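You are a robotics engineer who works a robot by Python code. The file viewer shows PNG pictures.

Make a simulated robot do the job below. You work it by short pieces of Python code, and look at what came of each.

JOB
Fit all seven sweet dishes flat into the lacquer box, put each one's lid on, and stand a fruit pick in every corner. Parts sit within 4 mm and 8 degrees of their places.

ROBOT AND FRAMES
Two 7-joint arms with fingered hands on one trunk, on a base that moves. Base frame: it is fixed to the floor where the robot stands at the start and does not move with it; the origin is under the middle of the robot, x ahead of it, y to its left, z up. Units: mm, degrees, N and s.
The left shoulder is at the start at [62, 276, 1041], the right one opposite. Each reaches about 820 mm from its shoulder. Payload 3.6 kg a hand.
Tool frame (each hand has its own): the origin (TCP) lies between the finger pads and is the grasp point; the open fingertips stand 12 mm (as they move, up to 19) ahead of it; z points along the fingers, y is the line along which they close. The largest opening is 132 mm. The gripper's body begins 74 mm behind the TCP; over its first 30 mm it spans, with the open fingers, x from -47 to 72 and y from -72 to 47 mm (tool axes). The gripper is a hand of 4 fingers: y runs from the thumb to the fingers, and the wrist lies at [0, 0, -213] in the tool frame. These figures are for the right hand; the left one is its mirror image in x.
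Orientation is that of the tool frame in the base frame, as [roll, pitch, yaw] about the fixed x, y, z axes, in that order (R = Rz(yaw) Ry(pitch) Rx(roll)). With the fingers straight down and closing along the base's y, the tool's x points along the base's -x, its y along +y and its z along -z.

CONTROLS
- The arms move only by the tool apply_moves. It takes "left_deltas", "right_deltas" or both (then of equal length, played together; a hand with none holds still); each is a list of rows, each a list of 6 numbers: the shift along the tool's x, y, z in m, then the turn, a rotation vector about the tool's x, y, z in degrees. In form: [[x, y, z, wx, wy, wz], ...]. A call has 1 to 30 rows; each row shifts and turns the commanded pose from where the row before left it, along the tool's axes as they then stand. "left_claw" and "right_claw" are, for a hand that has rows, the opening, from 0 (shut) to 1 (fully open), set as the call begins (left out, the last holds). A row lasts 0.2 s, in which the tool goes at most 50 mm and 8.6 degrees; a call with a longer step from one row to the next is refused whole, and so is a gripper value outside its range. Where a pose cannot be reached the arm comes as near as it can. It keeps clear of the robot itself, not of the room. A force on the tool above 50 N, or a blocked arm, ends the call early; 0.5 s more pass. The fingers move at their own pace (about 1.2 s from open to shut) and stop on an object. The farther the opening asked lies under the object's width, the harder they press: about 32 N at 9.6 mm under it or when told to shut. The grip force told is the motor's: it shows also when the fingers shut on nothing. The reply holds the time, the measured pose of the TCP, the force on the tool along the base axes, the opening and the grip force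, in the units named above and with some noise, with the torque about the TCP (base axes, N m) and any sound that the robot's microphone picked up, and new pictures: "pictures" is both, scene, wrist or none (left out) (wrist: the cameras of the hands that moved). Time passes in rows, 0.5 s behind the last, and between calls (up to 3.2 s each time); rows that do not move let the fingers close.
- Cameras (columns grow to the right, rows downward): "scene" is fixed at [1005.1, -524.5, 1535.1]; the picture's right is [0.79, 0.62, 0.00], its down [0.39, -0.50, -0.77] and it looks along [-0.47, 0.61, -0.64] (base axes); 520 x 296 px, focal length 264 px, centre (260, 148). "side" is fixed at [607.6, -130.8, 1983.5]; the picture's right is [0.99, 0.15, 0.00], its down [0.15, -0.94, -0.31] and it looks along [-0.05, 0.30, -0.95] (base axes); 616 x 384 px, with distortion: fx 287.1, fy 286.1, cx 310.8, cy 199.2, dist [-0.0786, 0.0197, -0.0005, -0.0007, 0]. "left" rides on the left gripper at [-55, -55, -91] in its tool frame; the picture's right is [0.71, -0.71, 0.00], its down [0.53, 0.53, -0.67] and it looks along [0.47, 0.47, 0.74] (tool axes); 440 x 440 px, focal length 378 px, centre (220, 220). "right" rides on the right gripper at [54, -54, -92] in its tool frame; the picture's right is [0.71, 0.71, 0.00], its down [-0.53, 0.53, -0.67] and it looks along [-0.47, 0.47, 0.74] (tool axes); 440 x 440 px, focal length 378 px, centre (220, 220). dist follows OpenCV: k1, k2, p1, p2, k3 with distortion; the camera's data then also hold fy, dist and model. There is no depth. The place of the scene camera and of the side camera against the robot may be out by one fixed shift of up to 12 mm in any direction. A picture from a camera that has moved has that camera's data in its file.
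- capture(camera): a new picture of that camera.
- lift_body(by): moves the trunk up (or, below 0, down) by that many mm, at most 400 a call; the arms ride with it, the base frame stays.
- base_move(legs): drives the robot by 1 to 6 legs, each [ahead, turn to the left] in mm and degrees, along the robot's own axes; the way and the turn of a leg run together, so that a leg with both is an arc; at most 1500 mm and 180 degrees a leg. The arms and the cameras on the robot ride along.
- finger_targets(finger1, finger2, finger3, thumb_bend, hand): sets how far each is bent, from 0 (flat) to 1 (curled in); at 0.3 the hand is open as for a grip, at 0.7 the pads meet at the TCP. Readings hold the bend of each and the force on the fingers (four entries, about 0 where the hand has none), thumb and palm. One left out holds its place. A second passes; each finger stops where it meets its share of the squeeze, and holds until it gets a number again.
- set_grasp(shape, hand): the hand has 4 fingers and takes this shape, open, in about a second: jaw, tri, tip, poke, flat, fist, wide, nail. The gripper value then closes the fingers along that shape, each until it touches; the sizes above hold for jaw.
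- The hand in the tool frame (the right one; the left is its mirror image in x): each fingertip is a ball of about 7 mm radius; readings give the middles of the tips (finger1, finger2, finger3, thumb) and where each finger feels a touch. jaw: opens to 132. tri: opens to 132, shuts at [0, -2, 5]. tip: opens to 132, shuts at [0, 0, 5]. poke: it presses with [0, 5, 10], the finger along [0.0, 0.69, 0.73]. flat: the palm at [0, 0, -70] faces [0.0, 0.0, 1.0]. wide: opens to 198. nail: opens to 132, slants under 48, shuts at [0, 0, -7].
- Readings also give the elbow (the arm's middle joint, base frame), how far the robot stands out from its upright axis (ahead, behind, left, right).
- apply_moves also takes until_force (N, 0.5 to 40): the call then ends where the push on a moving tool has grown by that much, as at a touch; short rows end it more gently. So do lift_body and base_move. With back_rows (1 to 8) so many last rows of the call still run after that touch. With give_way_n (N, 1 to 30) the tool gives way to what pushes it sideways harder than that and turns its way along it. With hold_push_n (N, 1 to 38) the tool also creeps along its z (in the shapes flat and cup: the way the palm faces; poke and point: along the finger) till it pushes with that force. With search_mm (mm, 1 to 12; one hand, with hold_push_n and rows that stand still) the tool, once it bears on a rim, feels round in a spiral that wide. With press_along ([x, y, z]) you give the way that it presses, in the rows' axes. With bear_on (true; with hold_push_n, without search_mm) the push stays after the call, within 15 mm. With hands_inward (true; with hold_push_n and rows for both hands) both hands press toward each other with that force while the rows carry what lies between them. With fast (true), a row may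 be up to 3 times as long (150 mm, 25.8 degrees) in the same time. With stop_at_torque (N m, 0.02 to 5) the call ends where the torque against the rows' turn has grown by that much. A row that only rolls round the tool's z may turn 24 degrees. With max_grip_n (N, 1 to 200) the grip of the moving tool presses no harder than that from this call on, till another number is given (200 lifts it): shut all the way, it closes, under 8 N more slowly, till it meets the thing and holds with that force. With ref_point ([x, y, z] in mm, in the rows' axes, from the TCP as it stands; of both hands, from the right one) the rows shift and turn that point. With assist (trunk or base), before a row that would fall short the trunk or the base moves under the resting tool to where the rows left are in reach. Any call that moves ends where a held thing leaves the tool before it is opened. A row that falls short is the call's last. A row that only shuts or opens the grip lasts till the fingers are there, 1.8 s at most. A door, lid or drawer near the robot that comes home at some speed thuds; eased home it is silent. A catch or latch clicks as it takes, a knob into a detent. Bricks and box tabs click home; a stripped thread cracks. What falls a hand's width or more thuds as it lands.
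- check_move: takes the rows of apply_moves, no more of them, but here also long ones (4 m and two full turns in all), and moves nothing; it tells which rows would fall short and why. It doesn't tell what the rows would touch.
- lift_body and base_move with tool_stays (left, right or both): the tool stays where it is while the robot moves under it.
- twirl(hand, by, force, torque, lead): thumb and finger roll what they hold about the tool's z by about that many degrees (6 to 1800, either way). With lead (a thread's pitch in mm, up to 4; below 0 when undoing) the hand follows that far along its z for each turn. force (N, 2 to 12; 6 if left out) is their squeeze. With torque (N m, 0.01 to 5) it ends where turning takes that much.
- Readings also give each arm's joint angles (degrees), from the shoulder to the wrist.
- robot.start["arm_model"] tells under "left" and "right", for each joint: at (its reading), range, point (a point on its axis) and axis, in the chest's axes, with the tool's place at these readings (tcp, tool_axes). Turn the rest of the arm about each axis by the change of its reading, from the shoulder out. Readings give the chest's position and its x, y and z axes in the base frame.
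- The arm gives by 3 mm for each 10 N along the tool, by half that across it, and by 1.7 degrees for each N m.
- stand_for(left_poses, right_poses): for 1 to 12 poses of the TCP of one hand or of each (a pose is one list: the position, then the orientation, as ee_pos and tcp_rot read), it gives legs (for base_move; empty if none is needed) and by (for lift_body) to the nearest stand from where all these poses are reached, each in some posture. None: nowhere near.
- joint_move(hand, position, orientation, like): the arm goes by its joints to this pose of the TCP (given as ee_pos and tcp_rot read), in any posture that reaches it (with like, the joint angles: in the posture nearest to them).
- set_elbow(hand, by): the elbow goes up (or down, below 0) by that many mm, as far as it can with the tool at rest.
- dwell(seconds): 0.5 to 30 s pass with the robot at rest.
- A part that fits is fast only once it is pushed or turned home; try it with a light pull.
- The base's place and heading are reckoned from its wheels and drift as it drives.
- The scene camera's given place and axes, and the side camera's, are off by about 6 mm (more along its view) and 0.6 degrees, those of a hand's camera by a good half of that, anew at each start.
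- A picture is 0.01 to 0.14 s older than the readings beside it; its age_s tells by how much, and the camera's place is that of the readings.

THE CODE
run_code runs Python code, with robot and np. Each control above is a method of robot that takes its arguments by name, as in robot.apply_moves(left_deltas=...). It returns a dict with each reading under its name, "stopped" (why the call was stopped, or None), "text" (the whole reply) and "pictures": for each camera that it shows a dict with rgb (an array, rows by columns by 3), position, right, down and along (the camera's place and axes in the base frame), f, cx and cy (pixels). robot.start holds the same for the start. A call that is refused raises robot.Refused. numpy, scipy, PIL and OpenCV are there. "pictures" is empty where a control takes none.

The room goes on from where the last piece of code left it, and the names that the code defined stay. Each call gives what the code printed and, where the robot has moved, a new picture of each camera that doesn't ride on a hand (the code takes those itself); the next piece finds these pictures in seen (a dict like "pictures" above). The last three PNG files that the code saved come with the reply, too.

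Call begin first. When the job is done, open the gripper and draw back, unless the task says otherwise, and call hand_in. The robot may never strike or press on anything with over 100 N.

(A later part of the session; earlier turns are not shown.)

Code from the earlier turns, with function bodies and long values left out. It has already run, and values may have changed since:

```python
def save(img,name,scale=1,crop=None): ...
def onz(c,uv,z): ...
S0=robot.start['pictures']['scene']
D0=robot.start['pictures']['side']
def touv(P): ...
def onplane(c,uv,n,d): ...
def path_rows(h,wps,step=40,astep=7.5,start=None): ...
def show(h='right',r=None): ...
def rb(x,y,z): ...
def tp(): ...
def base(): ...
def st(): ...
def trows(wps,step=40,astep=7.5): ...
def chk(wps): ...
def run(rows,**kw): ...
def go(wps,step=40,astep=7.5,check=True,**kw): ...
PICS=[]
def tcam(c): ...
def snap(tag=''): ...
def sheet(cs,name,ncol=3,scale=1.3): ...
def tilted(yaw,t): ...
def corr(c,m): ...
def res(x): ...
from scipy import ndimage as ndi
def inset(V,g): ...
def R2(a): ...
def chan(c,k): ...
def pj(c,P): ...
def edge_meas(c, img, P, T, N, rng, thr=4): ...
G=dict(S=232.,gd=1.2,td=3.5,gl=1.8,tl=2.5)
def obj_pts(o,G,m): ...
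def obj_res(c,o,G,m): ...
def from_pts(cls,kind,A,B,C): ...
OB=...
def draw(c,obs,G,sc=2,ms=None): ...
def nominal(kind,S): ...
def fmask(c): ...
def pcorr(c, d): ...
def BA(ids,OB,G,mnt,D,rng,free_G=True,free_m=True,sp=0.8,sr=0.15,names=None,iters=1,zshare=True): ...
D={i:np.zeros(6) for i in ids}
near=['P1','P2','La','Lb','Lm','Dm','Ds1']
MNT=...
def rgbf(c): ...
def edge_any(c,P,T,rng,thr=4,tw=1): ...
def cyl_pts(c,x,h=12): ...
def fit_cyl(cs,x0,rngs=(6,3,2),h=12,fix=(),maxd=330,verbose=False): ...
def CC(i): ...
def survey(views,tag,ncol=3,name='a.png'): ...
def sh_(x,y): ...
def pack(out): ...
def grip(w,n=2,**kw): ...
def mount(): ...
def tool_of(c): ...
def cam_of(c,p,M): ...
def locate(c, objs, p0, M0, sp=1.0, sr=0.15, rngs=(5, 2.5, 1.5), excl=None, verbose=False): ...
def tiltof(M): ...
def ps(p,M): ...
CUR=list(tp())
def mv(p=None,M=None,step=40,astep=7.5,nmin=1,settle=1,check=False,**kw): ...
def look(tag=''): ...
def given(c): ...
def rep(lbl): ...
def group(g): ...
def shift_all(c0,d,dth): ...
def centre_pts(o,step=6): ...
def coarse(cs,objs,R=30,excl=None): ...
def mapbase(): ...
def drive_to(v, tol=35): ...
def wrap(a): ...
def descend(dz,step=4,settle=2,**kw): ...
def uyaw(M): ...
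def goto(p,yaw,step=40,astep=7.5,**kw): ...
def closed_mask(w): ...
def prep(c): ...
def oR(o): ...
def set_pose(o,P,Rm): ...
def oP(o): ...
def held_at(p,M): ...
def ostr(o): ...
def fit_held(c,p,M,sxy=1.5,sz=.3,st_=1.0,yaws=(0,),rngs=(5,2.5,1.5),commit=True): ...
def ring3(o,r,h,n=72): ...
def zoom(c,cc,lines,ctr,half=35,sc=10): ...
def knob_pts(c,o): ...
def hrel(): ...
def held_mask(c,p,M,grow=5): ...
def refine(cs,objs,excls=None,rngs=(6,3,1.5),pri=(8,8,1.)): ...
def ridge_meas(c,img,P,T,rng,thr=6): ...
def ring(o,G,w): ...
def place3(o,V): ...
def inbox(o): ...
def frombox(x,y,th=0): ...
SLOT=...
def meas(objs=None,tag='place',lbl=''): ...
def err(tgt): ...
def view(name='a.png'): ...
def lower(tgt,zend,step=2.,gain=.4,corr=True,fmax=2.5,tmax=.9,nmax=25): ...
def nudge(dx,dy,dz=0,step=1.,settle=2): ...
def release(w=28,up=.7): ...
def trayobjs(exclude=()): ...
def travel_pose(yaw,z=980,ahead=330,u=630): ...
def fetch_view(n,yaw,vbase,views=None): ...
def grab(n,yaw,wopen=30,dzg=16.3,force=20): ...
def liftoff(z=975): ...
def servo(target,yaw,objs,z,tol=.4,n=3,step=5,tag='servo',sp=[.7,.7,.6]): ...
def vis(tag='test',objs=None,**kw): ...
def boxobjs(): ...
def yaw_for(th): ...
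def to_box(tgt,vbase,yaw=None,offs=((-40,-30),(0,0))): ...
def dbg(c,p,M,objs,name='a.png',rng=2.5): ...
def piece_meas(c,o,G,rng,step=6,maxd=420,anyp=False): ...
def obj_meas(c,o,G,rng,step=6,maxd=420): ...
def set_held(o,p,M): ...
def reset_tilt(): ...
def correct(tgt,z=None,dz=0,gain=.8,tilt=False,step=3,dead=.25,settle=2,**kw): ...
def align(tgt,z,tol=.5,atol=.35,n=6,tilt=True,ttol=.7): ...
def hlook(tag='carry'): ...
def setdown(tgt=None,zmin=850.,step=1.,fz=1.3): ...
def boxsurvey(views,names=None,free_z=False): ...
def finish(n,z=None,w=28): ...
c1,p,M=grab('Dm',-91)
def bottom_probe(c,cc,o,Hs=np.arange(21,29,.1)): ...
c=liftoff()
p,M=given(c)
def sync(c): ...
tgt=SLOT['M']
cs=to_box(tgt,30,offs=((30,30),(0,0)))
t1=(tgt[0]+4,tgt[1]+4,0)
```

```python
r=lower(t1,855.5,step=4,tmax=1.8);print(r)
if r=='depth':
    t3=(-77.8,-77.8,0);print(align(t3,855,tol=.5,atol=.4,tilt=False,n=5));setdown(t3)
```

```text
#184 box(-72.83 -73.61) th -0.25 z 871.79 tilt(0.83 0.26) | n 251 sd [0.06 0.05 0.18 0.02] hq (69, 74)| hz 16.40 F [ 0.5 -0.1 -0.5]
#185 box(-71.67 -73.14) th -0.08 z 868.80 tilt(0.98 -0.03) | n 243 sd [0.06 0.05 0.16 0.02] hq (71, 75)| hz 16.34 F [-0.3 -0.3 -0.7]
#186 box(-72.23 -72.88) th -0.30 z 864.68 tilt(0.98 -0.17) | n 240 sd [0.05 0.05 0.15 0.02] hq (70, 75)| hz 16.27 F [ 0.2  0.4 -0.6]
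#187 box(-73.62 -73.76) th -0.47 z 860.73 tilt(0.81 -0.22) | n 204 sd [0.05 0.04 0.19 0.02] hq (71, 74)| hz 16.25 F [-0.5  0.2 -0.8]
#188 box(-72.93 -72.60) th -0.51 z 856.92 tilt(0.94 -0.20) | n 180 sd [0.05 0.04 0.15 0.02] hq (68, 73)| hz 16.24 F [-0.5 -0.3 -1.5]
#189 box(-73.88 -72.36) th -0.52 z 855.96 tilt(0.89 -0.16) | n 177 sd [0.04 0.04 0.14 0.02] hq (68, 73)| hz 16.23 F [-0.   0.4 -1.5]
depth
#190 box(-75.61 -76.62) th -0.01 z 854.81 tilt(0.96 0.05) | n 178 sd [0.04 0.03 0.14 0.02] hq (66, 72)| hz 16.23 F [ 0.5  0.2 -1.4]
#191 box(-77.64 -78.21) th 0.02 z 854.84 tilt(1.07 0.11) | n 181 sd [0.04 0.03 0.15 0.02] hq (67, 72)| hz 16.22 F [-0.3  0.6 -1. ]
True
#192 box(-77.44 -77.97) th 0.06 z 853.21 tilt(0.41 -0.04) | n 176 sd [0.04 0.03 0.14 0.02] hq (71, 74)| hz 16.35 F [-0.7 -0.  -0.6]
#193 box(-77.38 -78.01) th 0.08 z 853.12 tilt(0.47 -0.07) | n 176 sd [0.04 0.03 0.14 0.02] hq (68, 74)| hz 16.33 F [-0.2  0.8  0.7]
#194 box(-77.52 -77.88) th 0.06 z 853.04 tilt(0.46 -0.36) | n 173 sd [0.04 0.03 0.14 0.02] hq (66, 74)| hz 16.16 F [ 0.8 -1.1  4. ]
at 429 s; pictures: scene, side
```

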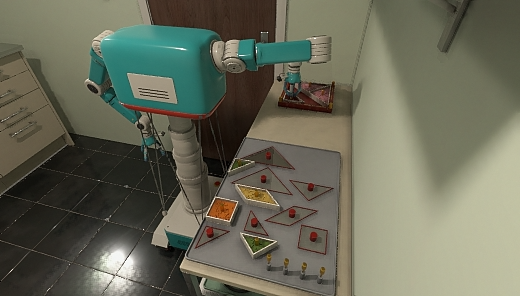

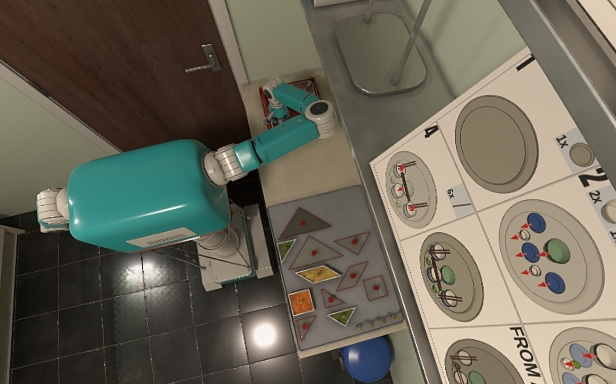

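```python
finish('Dm');cs=boxsurvey([(-30,-50,0),(-10,-30,130)]);sync(cs[-1])
print(touv(onz(D0,[(100,383),(200,383),(280,383)],0)).round(),touv(onz(S0,[(0,295),(100,295),(170,295)],0)).round())
travel_pose(0);drive_to(-680)
o=OB['Dp'];cs=[]
for P,y in(([560,-300,980],-135),([560,-350,980],-90),([600,-370,980],-45),([620,-370,980],45),([570,-370,980],135)):
    goto(P,y);cs.append(look('tray'))
st();sheet(cs,'b.png')
```

```text
released 28.2 [0.0, 0.0, 0.0, 0.0, 0.0, 0.1] [0.3 0.1 0.6]
refine [-0.39  0.48  0.08] sd [0.4  0.4  0.06] pts [(430, 441), (355, 359)] max corr [0.53 0.73 0.88 0.04 0.06 0.02]
P1 [ 77.49  -0.21 -45.02] z 853.73
P2 [-0.69 77.52 45.05] z 853.68
Dm [-7.745e+01 -7.796e+01  1.000e-02] z 853.57
[[-933. -598.    0.]
 [-303. -738.   -0.]
 [ 183. -854.   -0.]] [[-807. -658.    0.]
 [-280. -520.    0.]
 [  89. -423.    0.]]
base [  55.6 -647.4   87. ] map [  63.9 -655.    87.6]
t 462.1 p [ 571.4 -370.4  979.1] yaw 135.0 tilt [-0.1  0.4] F [-0.2 -0.2  0.5] w 131.5 g 0.1 q [  38  118  -49  122  108  -69 -118] elb [ 627. -641. 1291.] stop None
at 462 s; pictures: scene, side, a.png, b.png
```

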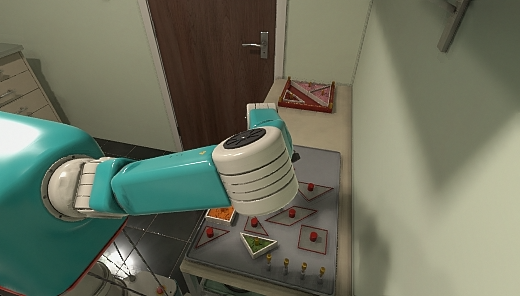

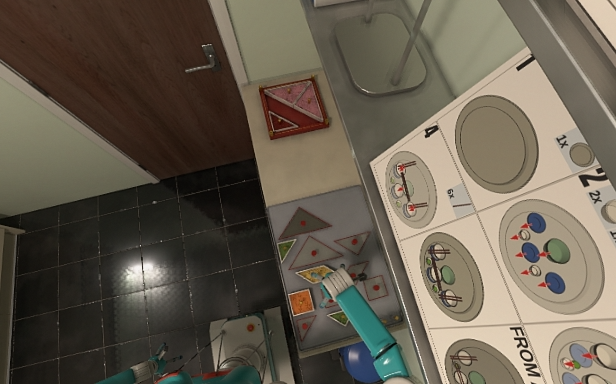

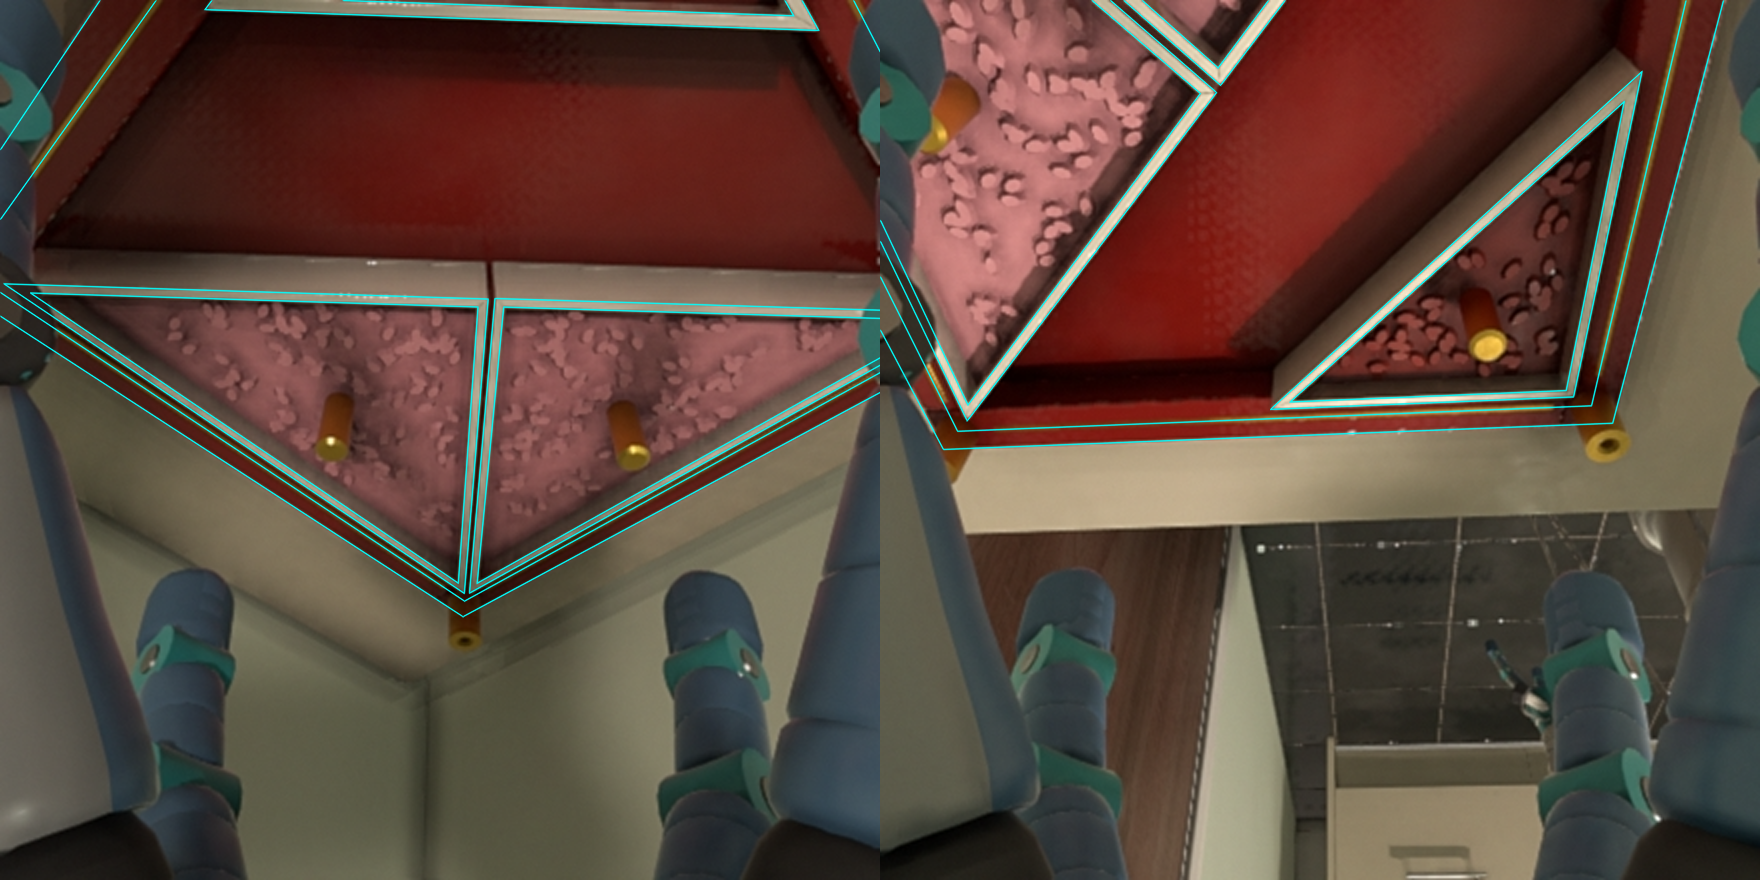

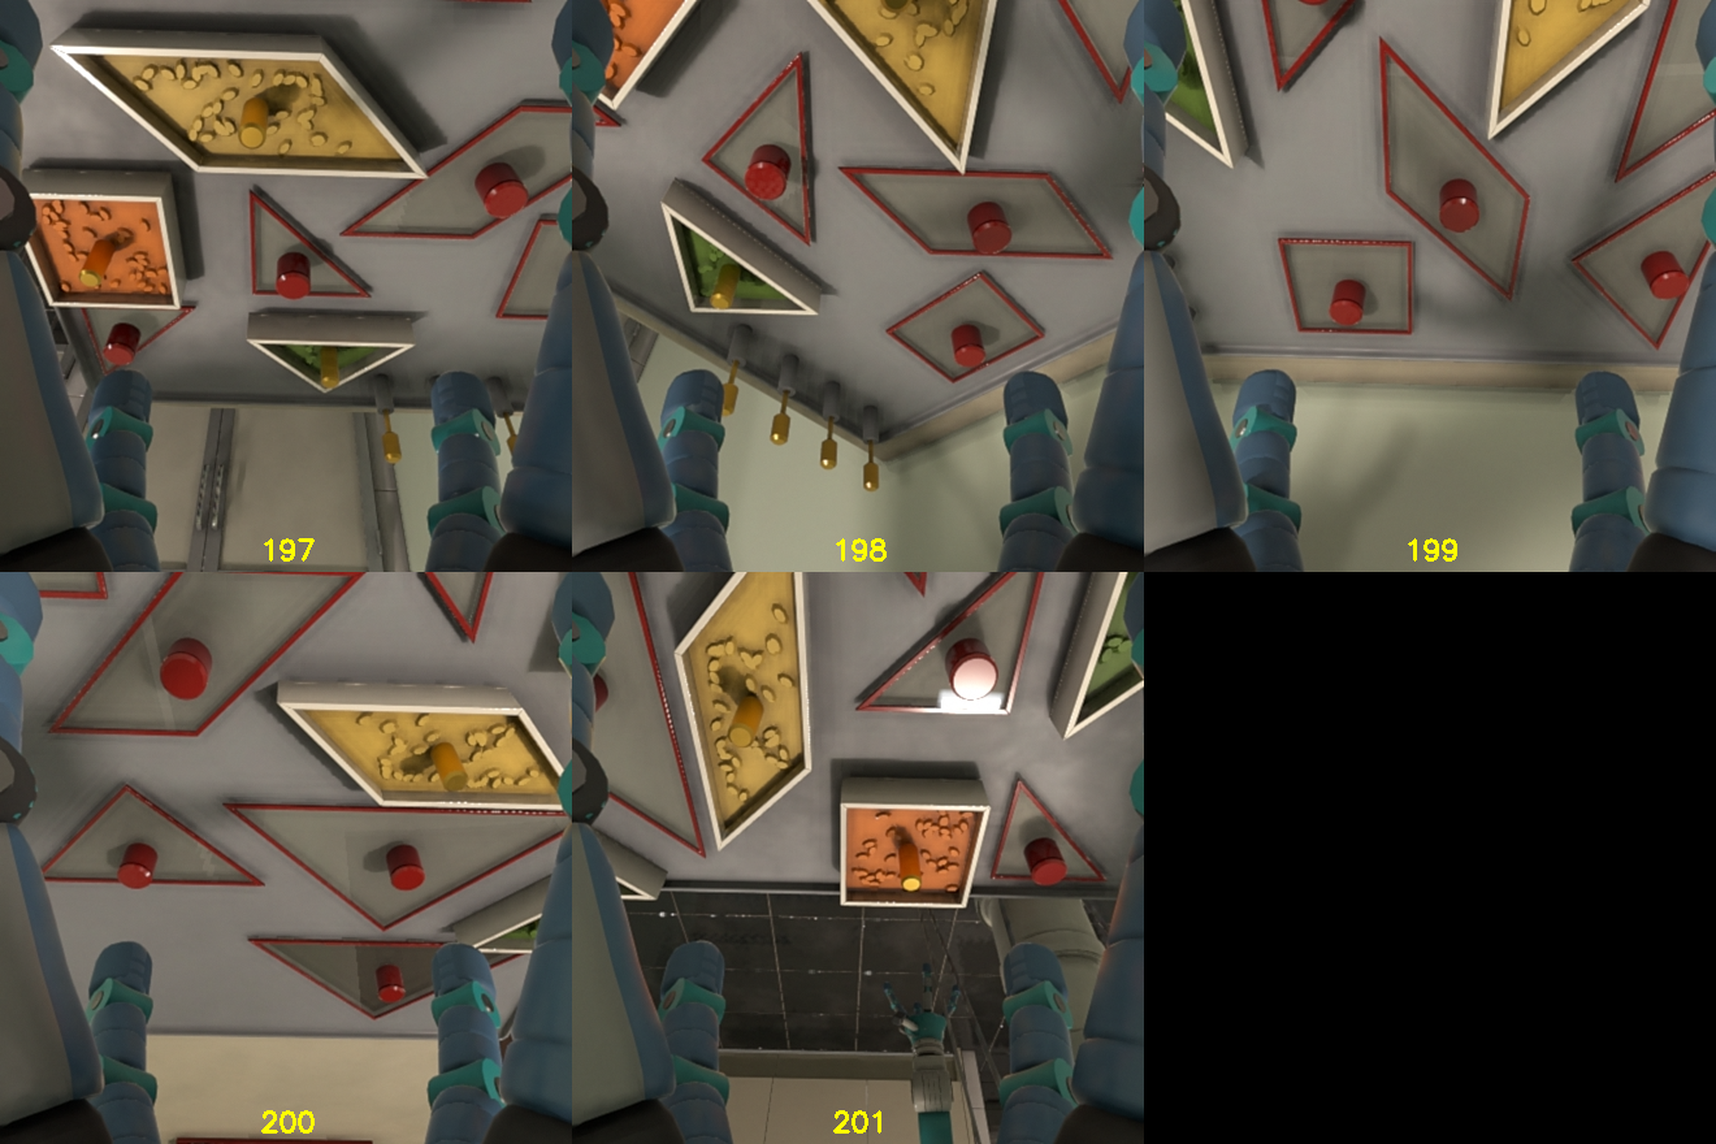

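```python
far=[n for n in OB if OB[n]['grp']=='tray' and n not in near]
coarse(cs,group('tray'),R=20);refine(cs,trayobjs())
ii=[c['id'] for c in cs];nm=[o['name'] for o in group('tray')]
tb={k:dict(OB[k]) for k in nm};Gt=dict(G)
for rng in(8,4,2): BA(ii,tb,Gt,MNT,D,rng,names=nm,free_m=False,free_G=False,sp=.55,sr=.07)
for k in nm:
    print(k,ostr(tb[k]),'moved',(oP(tb[k])-oP(OB[k])).round(1))
    if k in far or k in('Lb','Lm'): OB[k].update(x=tb[k]['x'],y=tb[k]['y'],th=tb[k]['th'])
    OB[k]['fit']=True
sheet([draw(CC(i),group('tray'),G) for i in(ii[0],ii[1],ii[4])],'a.png',3,.66)
```

```text
coarse [ 4. -2.] 0.7 score 14018 next 4039
refine [-0.79 -1.72 -0.75] sd [0.4  0.3  0.06] pts [(12, 12), (97, 97), (258, 266), (62, 62)] max corr [0.36 0.94 0.46 0.04 0.04 0.01]
rng 8 n 1131 med 0.085 inl 0.96 mnt [-0.82 -3.24  5.66  0.   -0.47 -0.32] {'S': 231.44, 'gd': 0.6, 'td': 3.2, 'gl': 1.05, 'tl': 2.42, 'bo': 274.15, 'bg': 253.1, 'bgz': 1.2}
rng 4 n 1171 med 0.081 inl 0.97 mnt [-0.82 -3.24  5.66  0.   -0.47 -0.32] {'S': 231.44, 'gd': 0.6, 'td': 3.19, 'gl': 1.05, 'tl': 2.42, 'bo': 274.15, 'bg': 253.1, 'bgz': 1.2}
rng 2 n 1171 med 0.08 inl 0.99 mnt [-0.82 -3.24  5.66  0.   -0.47 -0.32] {'S': 231.44, 'gd': 0.6, 'td': 3.19, 'gl': 1.05, 'tl': 2.42, 'bo': 274.15, 'bg': 253.1, 'bgz': 1.2}
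La (539.15 -107.84 829.87) th -136.79 tilt(0.00 0.00) moved [-0.1  0.9 -0.3]
Lb (547.74 -235.63 829.87) th -136.43 tilt(0.00 0.00) moved [ 0.2  0.3 -0.3]
Lm (715.30 -236.09 829.87) th 43.61 tilt(0.00 0.00) moved [ 0.3  0.3 -0.3]
Ds1 (444.29 -188.12 849.92) th -91.42 tilt(0.00 0.00) moved [ 0.   0.2 -0.1]
Dp (542.16 -318.11 849.92) th -1.46 tilt(0.00 0.00) moved [ 1.6  1.3 -0.1]
Dq (451.38 -399.10 849.92) th -1.42 tilt(0.00 0.00) moved [ 2.8  2.2 -0.1]
Ds2 (585.41 -487.99 849.93) th 43.60 tilt(0.00 0.00) moved [ 2.2  4.6 -0.1]
Lp (667.84 -360.06 829.87) th 43.61 tilt(0.00 0.00) moved [ 0.8  2.9 -0.3]
Lq (739.63 -427.18 829.87) th -1.37 tilt(0.00 0.00) moved [ 0.4  4.7 -0.3]
Ls1 (560.51 -420.36 829.87) th -1.40 tilt(0.00 0.00) moved [ 1.8  4.  -0.3]
Ls2 (442.32 -484.04 829.87) th -91.29 tilt(0.00 0.00) moved [ 3.1  1.5 -0.3]
at 462 s; pictures: a.png
```

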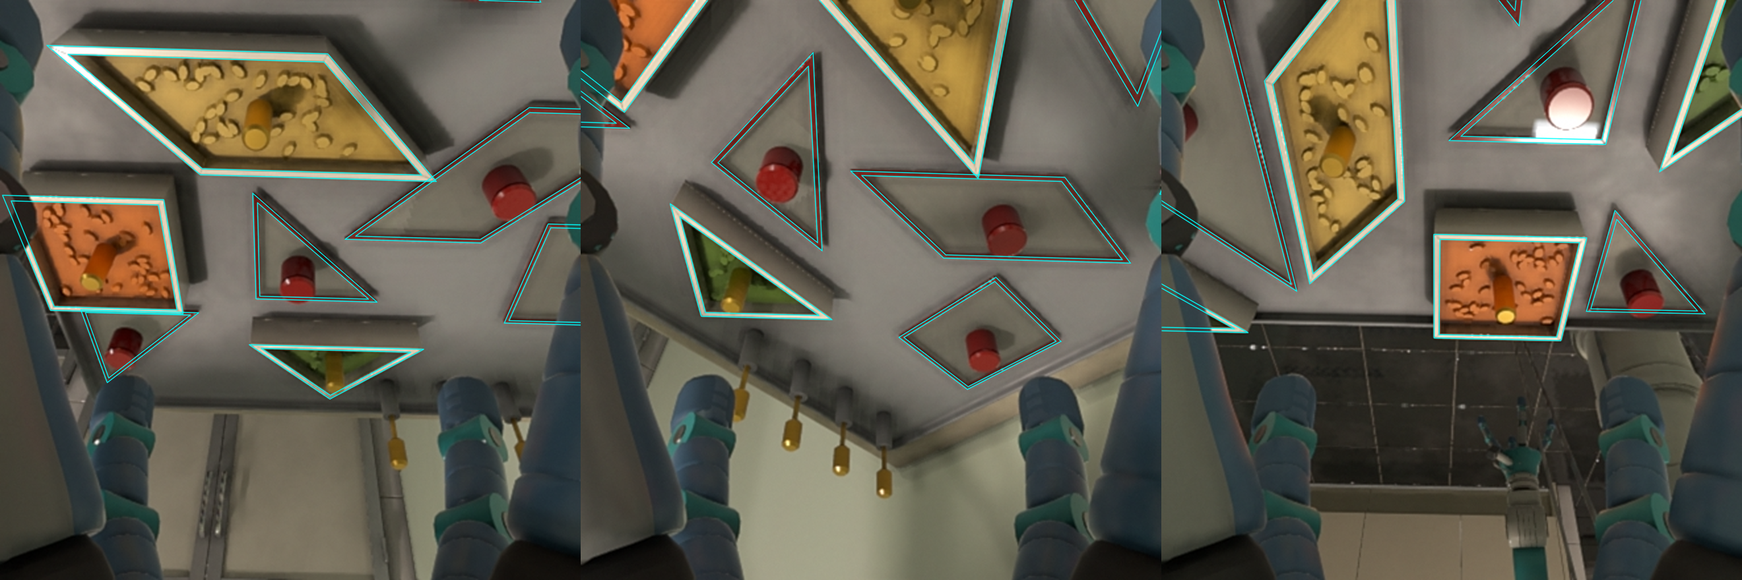

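```python
sync(cs[-1]);c1,p,M=grab('Dp',0);c=liftoff();sync(c)
save(np.hstack([draw(cam_of(c1,p,M),[held_at(p,M)],G),draw(cam_of(c,*given(c)),[held_at(*given(c))],G)]),'a.png')
```

```text
servo 202 [ 542.89 -316.48  895.4 ] yaw -0.05 tilt [ 0.13 -0.17] err [-0.74 -1.63 -1.05] n 102 [0.09 0.07 0.12]
  servo 203 [ 542.19 -317.37  894.63] yaw -0.08 tilt [ 0.14 -0.24] err [-0.03 -0.74 -0.28] n 103 [0.08 0.07 0.12]
  servo 204 [ 541.48 -316.88  866.77] yaw -0.09 tilt [ 0.13 -0.15] err [ 0.48 -0.23 -0.42] n 78 [0.08 0.08 0.17]
t 473.3 p [ 543.3 -316.1  866.7] yaw -0.2 tilt [ 0.2 -0.1] F [ 0.3  0.3 -0.9] w 29.4 g 0.0 q [ 38  94 -56 115  88 -69  30] elb [ 651. -565. 1184.] stop None
grip 17.9 [13.5, 13.2, 14.6, 0.1, 15.5, 0.0] [[8.2, -1.1, 2.1], [-0.3, 7.6, 1.7], [-10.6, -0.2, 2.1], [0.5, -11.4, 2.6]]
(542.19 -318.44 850.59) th -2.38 tilt(1.12 0.04) (np.int64(68), 73, np.float64(0.07)) (0.67 -1.59 -16.18) th -2.30 tilt(0.99 0.19)
lifted (0.74 -1.45 -16.22) th -2.40 tilt(1.35 0.47) (np.int64(71), 74, np.float64(0.07)) [-1.6 -0.7 -0.8]
up (0.84 -1.41 -16.28) th -2.44 tilt(1.31 0.31) (np.int64(71), 73, np.float64(0.09)) [-0.1 -0.8 -1.2]
at 481 s; pictures: scene, side, a.png
```

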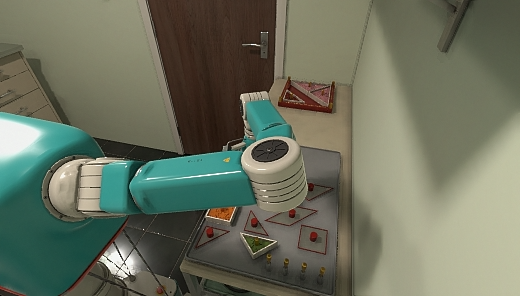

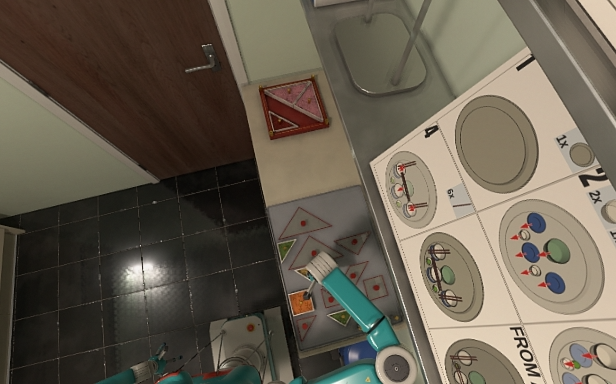

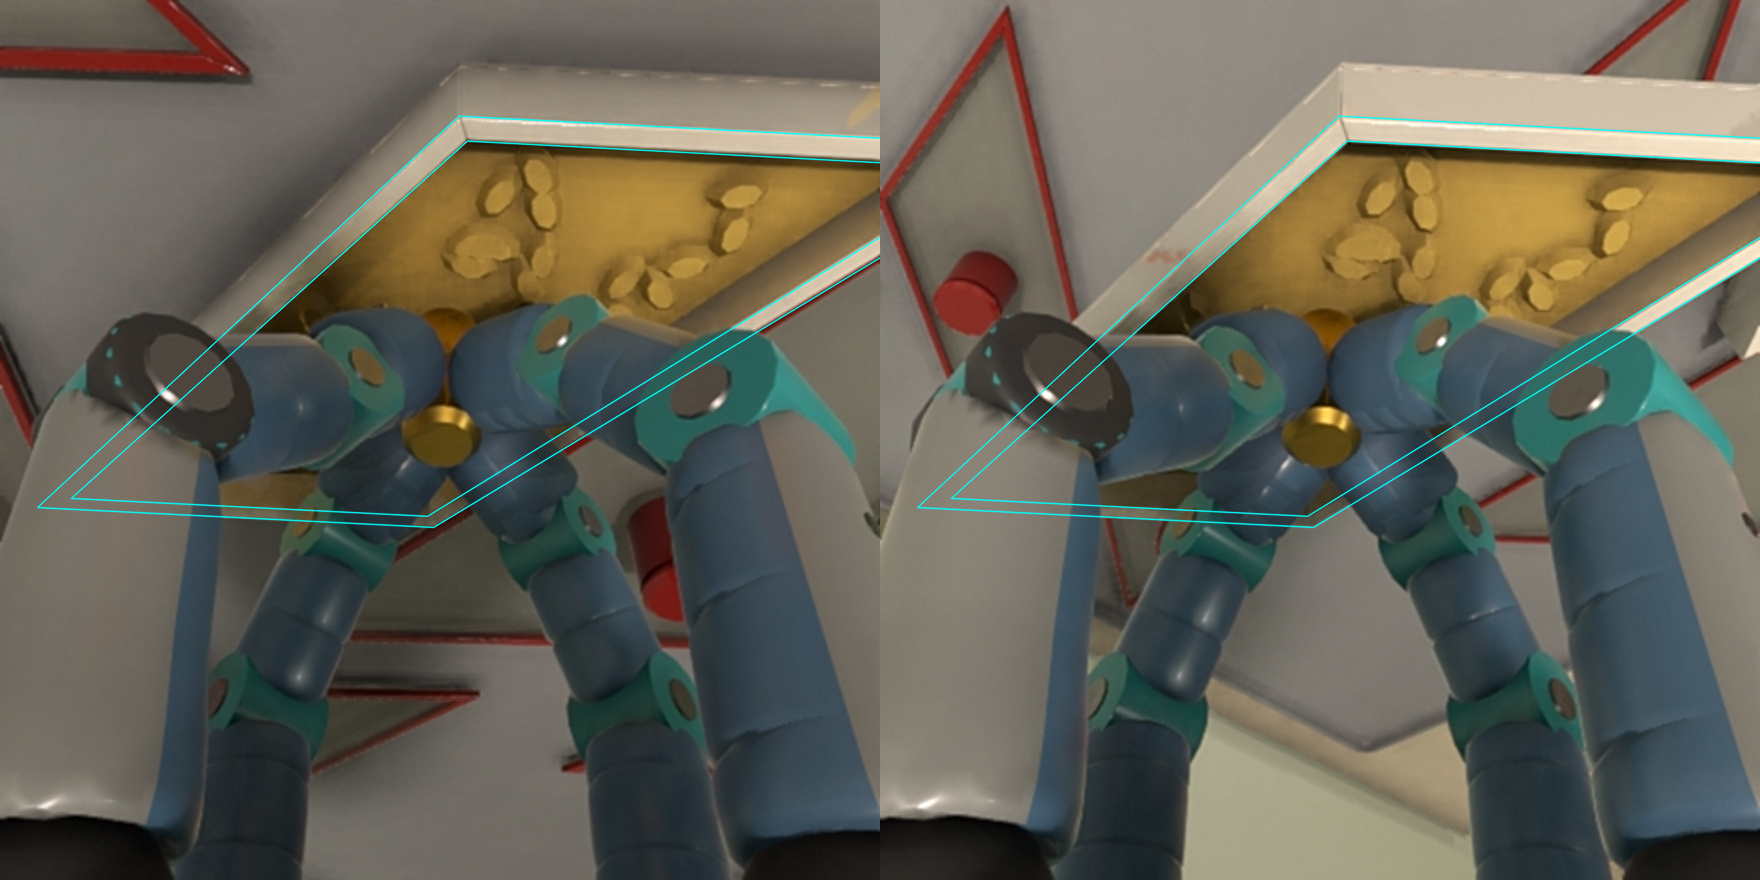

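```python
tgt=SLOT['P'];cs=to_box(tgt,20,offs=((-20,30),(0,0)))
meas();t1=(tgt[0]-5.15,tgt[1]+4.85,-1.2);print(align(t1,900,tol=1.5,atol=.7,ttol=1.));print(align(t1,882,tol=.5,atol=.5,ttol=.9));view()
```

```text
turned (0.79 -1.37 -16.33) th -2.66 tilt(1.16 0.06) (np.int64(69), 73, np.float64(0.07))
t 483.5 p [ 630.8 -327.1  974.7] yaw 0.7 tilt [-0.1 -0.1] F [-0.1 -0.6 -2. ] w 18.0 g 20.0 q [ 41 109 -50 105 106 -75   7] elb [ 639. -608. 1254.] stop None
base [70.8 19.4 89.3] map [68.2 15.1 90. ]
(0.77 -1.24 -16.47) th -3.77 tilt(0.26 -0.09) (np.int64(64), 71, np.float64(0.06))
coarse [ 3.  -1.5] -0.7 score 1486 next 765
refine [ 0.38 -0.22  0.28] sd [0.43 0.4  0.08] pts [(114, 114), (98, 98)] max corr [0.23 0.45 0.88 0.02 0.03 0.01]
t 492.3 p [668.6 347.6 941.2] yaw 0.9 tilt [-0.1 -0.1] F [-0.  -0.5 -1.3] w 18.5 g 19.7 q [ 36 110 -53 101 106 -68   2] elb [ 654.   75. 1253.] stop None
#211 box(26.82 -87.37) th -0.75 z 925.34 tilt(0.17 -0.27) | n 98 sd [0.19 0.11 0.22 0.06] hq (64, 71)| hz 16.45 F [-0.  -0.5 -1.3]
#212 box(22.76 -82.55) th -1.34 z 901.95 tilt(0.19 -0.23) | n 134 sd [0.12 0.09 0.21 0.05] hq (65, 71)| hz 16.40 F [ 0.1 -0.3 -1.8]
#213 box(23.35 -83.25) th -1.32 z 899.22 tilt(0.22 -0.33) | n 136 sd [0.12 0.08 0.22 0.05] hq (65, 71)| hz 16.39 F [-0.6  0.2 -1.2]
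True
#214 box(23.38 -81.76) th -1.55 z 883.80 tilt(0.17 -0.27) | n 144 sd [0.11 0.06 0.22 0.04] hq (66, 72)| hz 16.40 F [-0.4  0.5 -1.7]
#215 box(23.88 -82.04) th -1.50 z 882.22 tilt(0.38 -0.30) | n 121 sd [0.11 0.06 0.22 0.05] hq (65, 71)| hz 16.39 F [ 0.2  0.2 -2. ]
True
at 498 s; pictures: scene, side, b.png, a.png
```

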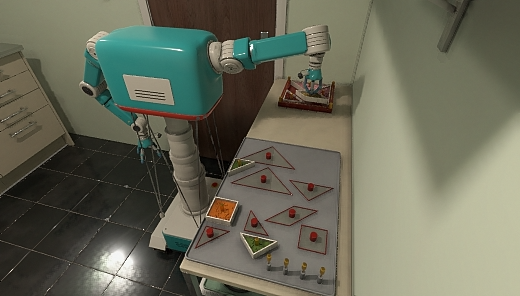

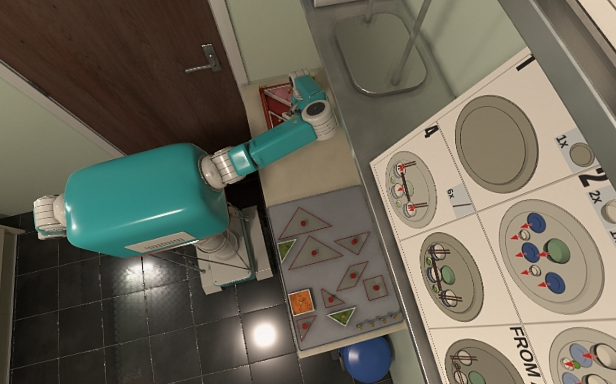

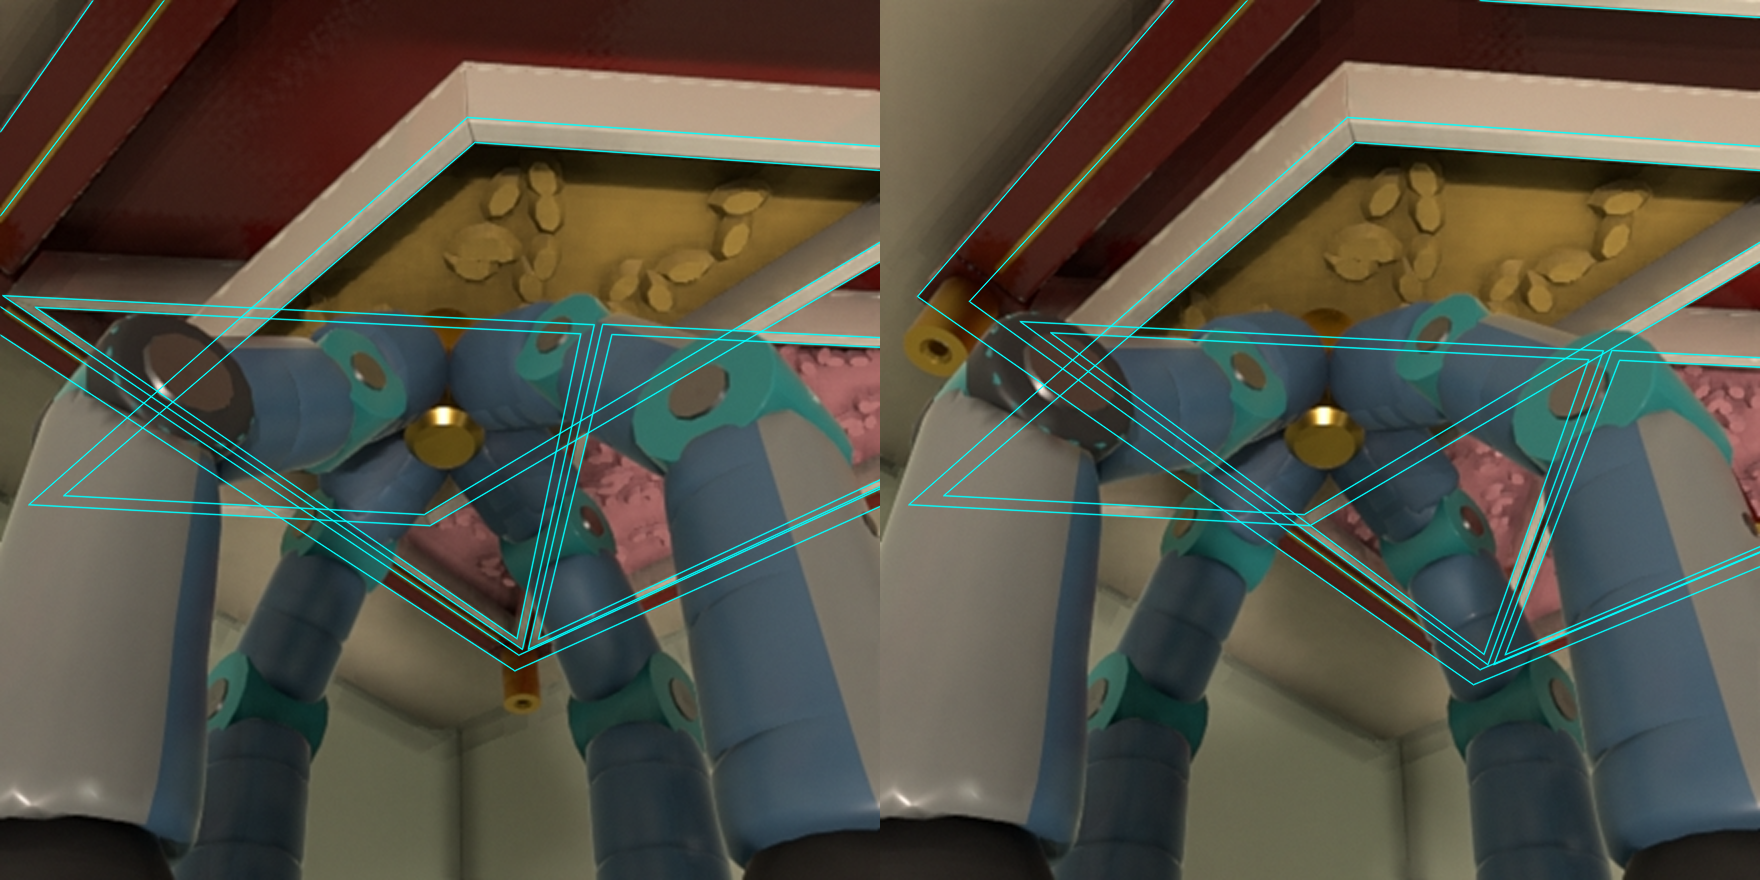

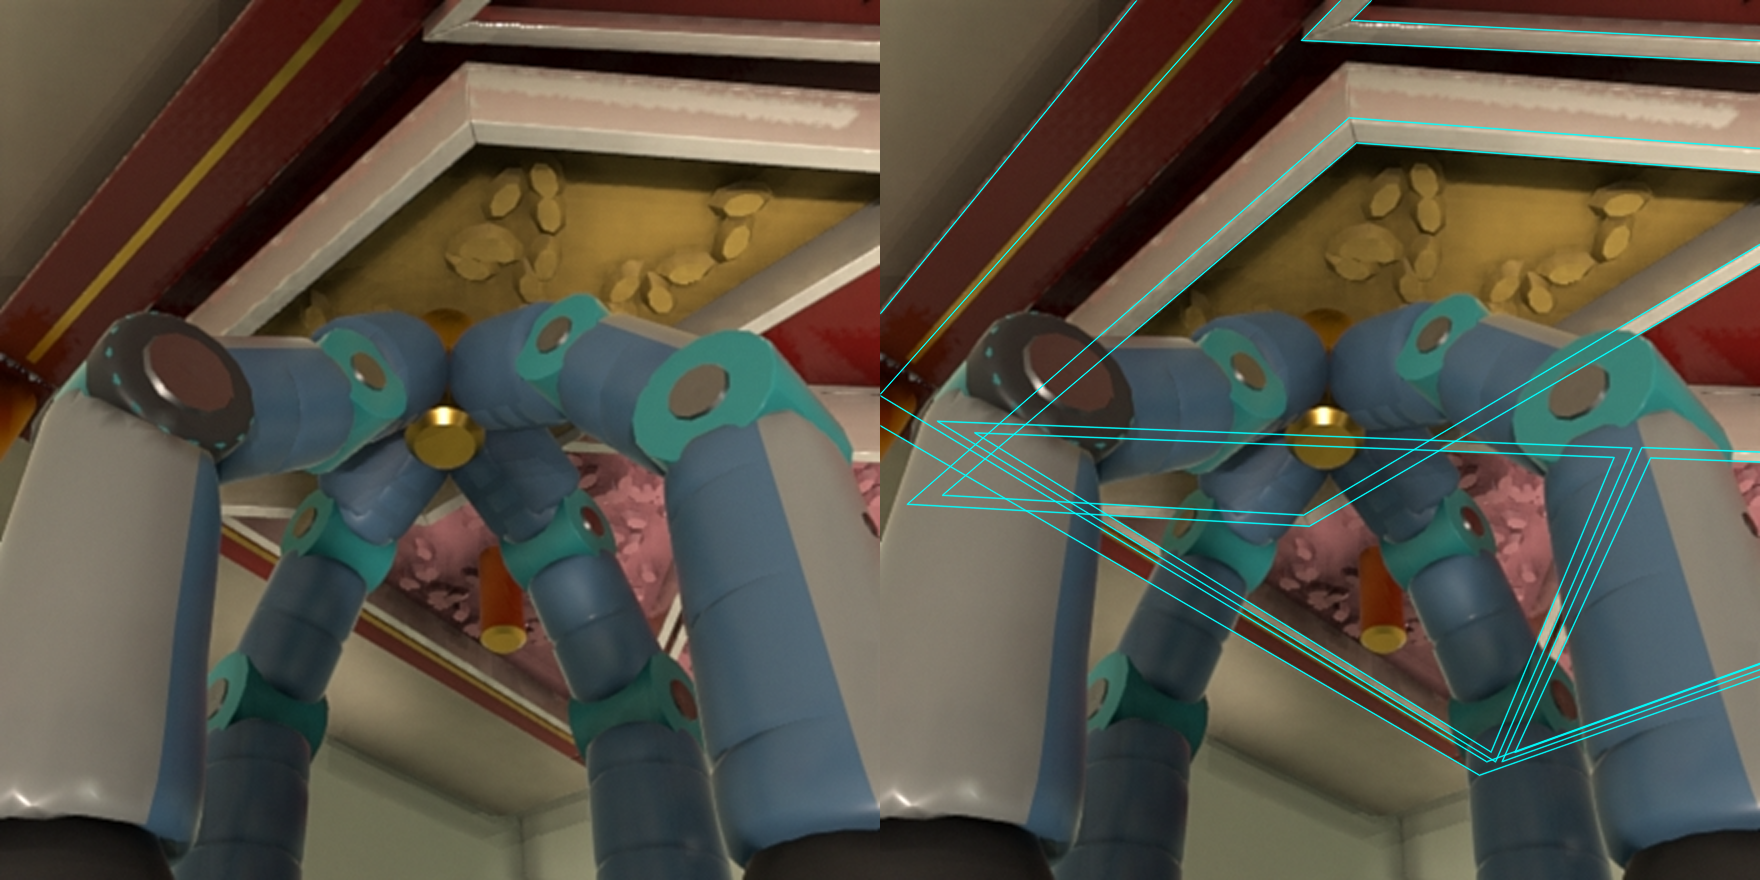

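```python
r=lower(t1,873,step=2,tmax=1.4);print(r)
if r=='depth': r=lower(t1,855.5,step=4,tmax=1.6);print(r)
if r=='depth':
    t3=(tgt[0]+.35,tgt[1]-.8,0)
    align((t3[0]-2,t3[1]+2,0),855,tol=1.,atol=.6,tilt=False,n=2)
    print(align(t3,855,tol=.5,atol=.4,tilt=False,n=4));setdown(t3)
view()
```

```text
#216 box(24.22 -81.97) th -1.27 z 880.46 tilt(0.50 -0.17) | n 119 sd [0.11 0.06 0.22 0.05] hq (64, 71)| hz 16.31 F [ 1.5  0.3 -1.1]
#217 box(24.37 -82.04) th -1.43 z 878.70 tilt(0.49 -0.10) | n 113 sd [0.11 0.06 0.23 0.05] hq (65, 71)| hz 16.32 F [-0.6  0.1 -1.5]
#218 box(23.61 -82.23) th -1.73 z 876.03 tilt(0.43 -0.15) | n 105 sd [0.12 0.06 0.21 0.05] hq (65, 71)| hz 16.33 F [ 0.2  0.  -0.9]
#219 box(22.98 -81.93) th -1.89 z 873.84 tilt(0.50 -0.09) | n 102 sd [0.14 0.06 0.22 0.05] hq (63, 71)| hz 16.27 F [ 0.2  0.1 -1. ]
#220 box(22.53 -81.62) th -1.54 z 873.34 tilt(0.40 -0.02) | n 96 sd [0.45 0.06 0.39 0.05] hq (64, 71)| hz 16.29 F [-0.4  0.2 -0.1]
depth
#221 box(23.31 -81.06) th -3.15 z 869.69 tilt(0.09 -0.11) | n 103 sd [0.13 0.05 0.23 0.05] hq (62, 70)| hz 16.32 F [ 0.1  0.3 -1.2]
#222 box(24.28 -81.74) th -1.68 z 864.88 tilt(0.25 -0.06) | n 93 sd [0.46 0.05 0.38 0.05] hq (62, 70)| hz 16.19 F [ 0.6  0.6 -0.8]
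#223 box(23.88 -82.25) th -1.80 z 861.85 tilt(0.41 -0.02) | n 96 sd [0.44 0.05 0.35 0.04] hq (64, 70)| hz 16.18 F [-0.1 -0.1 -2. ]
#224 box(23.21 -81.70) th -2.09 z 858.07 tilt(0.83 -0.62) | n 93 sd [0.45 0.05 0.34 0.05] hq (62, 70)| hz 15.80 F [-1.2  0.2 -0.8]
#225 box(23.32 -82.57) th -1.74 z 856.01 tilt(0.78 -0.43) | n 93 sd [0.45 0.05 0.34 0.05] hq (67, 70)| hz 15.82 F [ 0.3 -0.7 -1.4]
depth
#226 box(27.35 -85.29) th -0.06 z 854.40 tilt(0.42 0.53) | n 97 sd [0.44 0.06 0.32 0.04] hq (66, 72)| hz 16.12 F [-0.1  0.3 -0.9]
#227 box(28.21 -86.54) th 0.03 z 854.62 tilt(0.51 0.33) | n 95 sd [0.44 0.06 0.34 0.04] hq (65, 72)| hz 16.24 F [-0.   0.2 -1.3]
#228 box(28.50 -86.85) th 0.01 z 854.61 tilt(0.62 0.31) | n 97 sd [0.43 0.06 0.32 0.04] hq (65, 70)| hz 16.30 F [ 0.1 -0.1 -1. ]
#229 box(29.03 -86.50) th -0.02 z 853.42 tilt(0.34 0.03) | n 94 sd [0.44 0.06 0.33 0.05] hq (63, 70)| hz 16.29 F [-0.6  0.8 -0.9]
#230 box(29.47 -86.98) th -0.17 z 855.23 tilt(0.44 0.70) | n 93 sd [0.42 0.06 0.34 0.05] hq (64, 70)| hz 16.35 F [ 0.4  0.1 -1. ]
False
#231 box(28.57 -86.76) th -0.22 z 854.13 tilt(0.62 0.39) | n 96 sd [0.43 0.06 0.32 0.05] hq (65, 71)| hz 16.29 F [ 0.2  0.1 -1.6]
#232 box(28.66 -87.24) th -0.16 z 853.47 tilt(0.56 -0.09) | n 93 sd [0.45 0.06 0.34 0.05] hq (65, 71)| hz 16.23 F [-0.4  0.7 -0.3]
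#233 box(28.65 -87.08) th -0.15 z 853.29 tilt(0.49 -0.11) | n 93 sd [0.46 0.06 0.34 0.05] hq (64, 71)| hz 16.18 F [ 0.2 -0.6  0.9]
#234 box(28.32 -86.98) th -0.17 z 853.29 tilt(0.54 -0.17) | n 93 sd [0.46 0.06 0.34 0.05] hq (64, 71)| hz 16.10 F [ 1.5 -0.9  3.8]
at 525 s; pictures: scene, side, a.png
```

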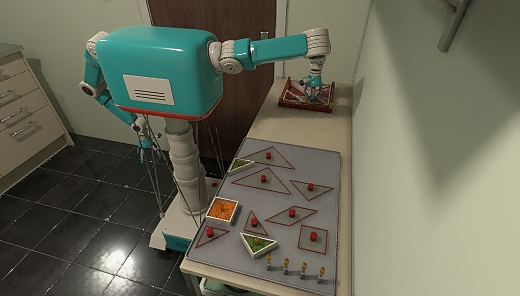

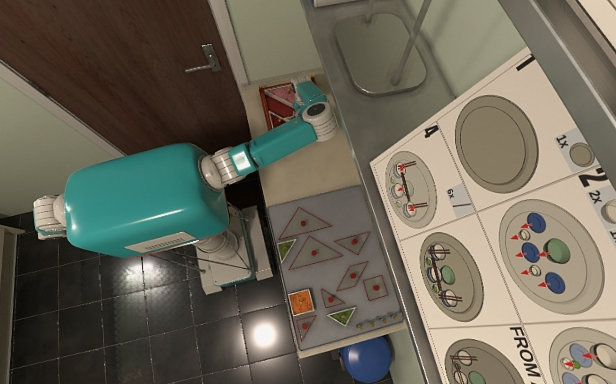

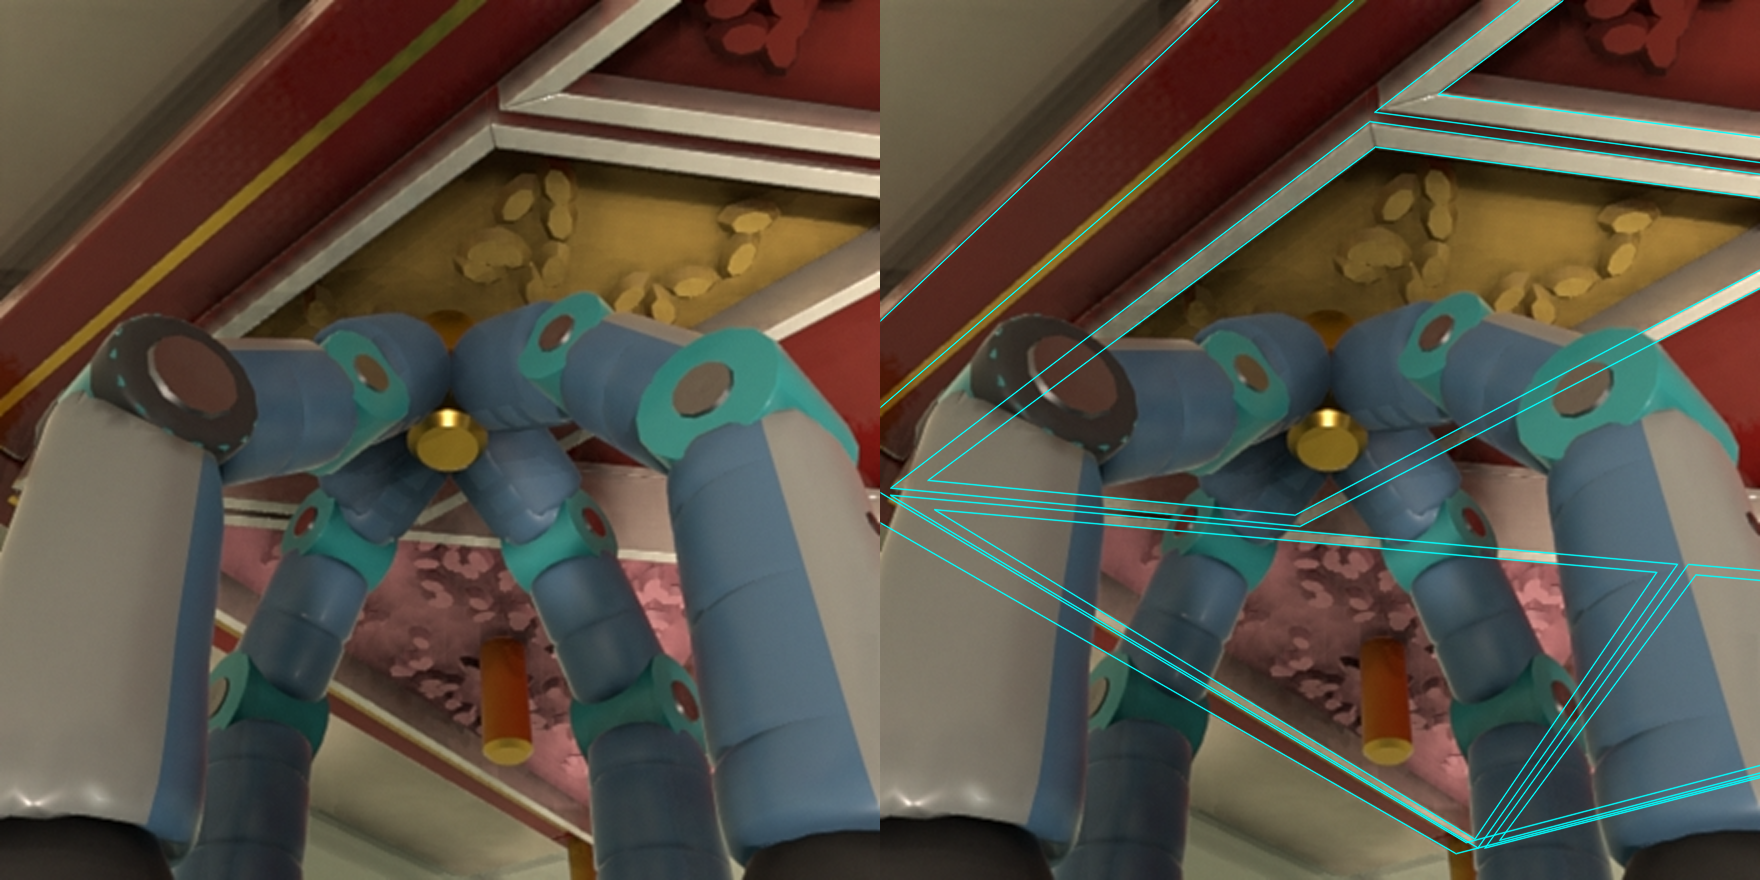

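```python
finish('Dp');cs=boxsurvey([(-10,-60,45),(-10,0,-135),(0,-10,130)]);sync(cs[-1])
cs=fetch_view('Ds1',144,-540,views=(-60,0));sync(cs[-1])
c1,p,M=grab('Ds1',144);c=liftoff();sync(c)
save(np.hstack([draw(cam_of(c1,p,M),[held_at(p,M)],G),draw(cam_of(c,*given(c)),[held_at(*given(c))],G)]),'b.png')
```

```text
released 28.1 [0.1, 0.0, 0.0, 0.0, 0.0, 0.0] [ 0.6  0.1 -0.8]
refine [-1.86  1.19  0.04] sd [0.33 0.32 0.04] pts [(544, 548), (410, 425), (392, 443)] max corr [0.71 0.97 1.51 0.07 0.1  0.04]
P1 [ 7.775e+01  3.000e-02 -4.501e+01] z 853.55
P2 [-0.41 77.8  44.98] z 853.47
Dm [-77.25 -77.8    0.  ] z 853.60
Dp [ 28.65 -86.8   -0.26] z 853.44
base [  69.1 -526.4   89.6] map [  77.3 -533.9   90.7]
coarse [ 1. -5.] 0 score 2552 next 1289
refine [ 0.8   0.8  -0.23] sd [0.41 0.41 0.07] pts [(115, 115), (113, 117)] max corr [0.16 0.75 0.27 0.06 0.02 0.01]
  servo 240 [ 444.47 -191.55  893.95] yaw 144.08 tilt [0.26 0.29] err [-0.43  0.04  0.39] n 69 [0.1  0.07 0.1 ]
  servo 241 [ 443.99 -190.19  868.21] yaw 144.08 tilt [0.28 0.31] err [-0.37 -2.24 -1.88] n 55 [0.08 0.06 0.11]
  servo 242 [ 443.71 -192.69  866.69] yaw 144.05 tilt [0.32 0.16] err [-0.09  0.25 -0.35] n 51 [0.08 0.05 0.13]
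t 566.1 p [ 444.  -191.7  868.6] yaw 144.1 tilt [0.3 0.2] F [-0.1 -0.3  0.6] w 30.4 g 0.1 q [ 37  85 -48 128  79 -79 -92] elb [ 651. -387. 1144.] stop None
grip 16.2 [16.0, 15.0, 16.1, 0.0, 15.1, 0.1] [[8.4, -0.1, 3.1], [-0.7, 9.3, 1.8], [-9.2, 0.4, 2.7], [0.0, -10.2, 2.8]]
(443.75 -191.72 850.64) th -94.76 tilt(-0.35 0.57) (np.int64(61), 64, np.float64(0.09)) (0.45 -0.76 -16.05) th 121.18 tilt(0.79 0.06)
lifted (0.44 -0.75 -16.01) th 121.19 tilt(0.80 -0.04) (np.int64(62), 64, np.float64(0.08)) [ 0.3 -0.3 -0.7]
up (0.46 -0.67 -15.99) th 121.07 tilt(0.93 -0.17) (np.int64(56), 62, np.float64(0.11)) [ 0.1  0.7 -0.9]
at 573 s; pictures: scene, side, a.png, b.png
```

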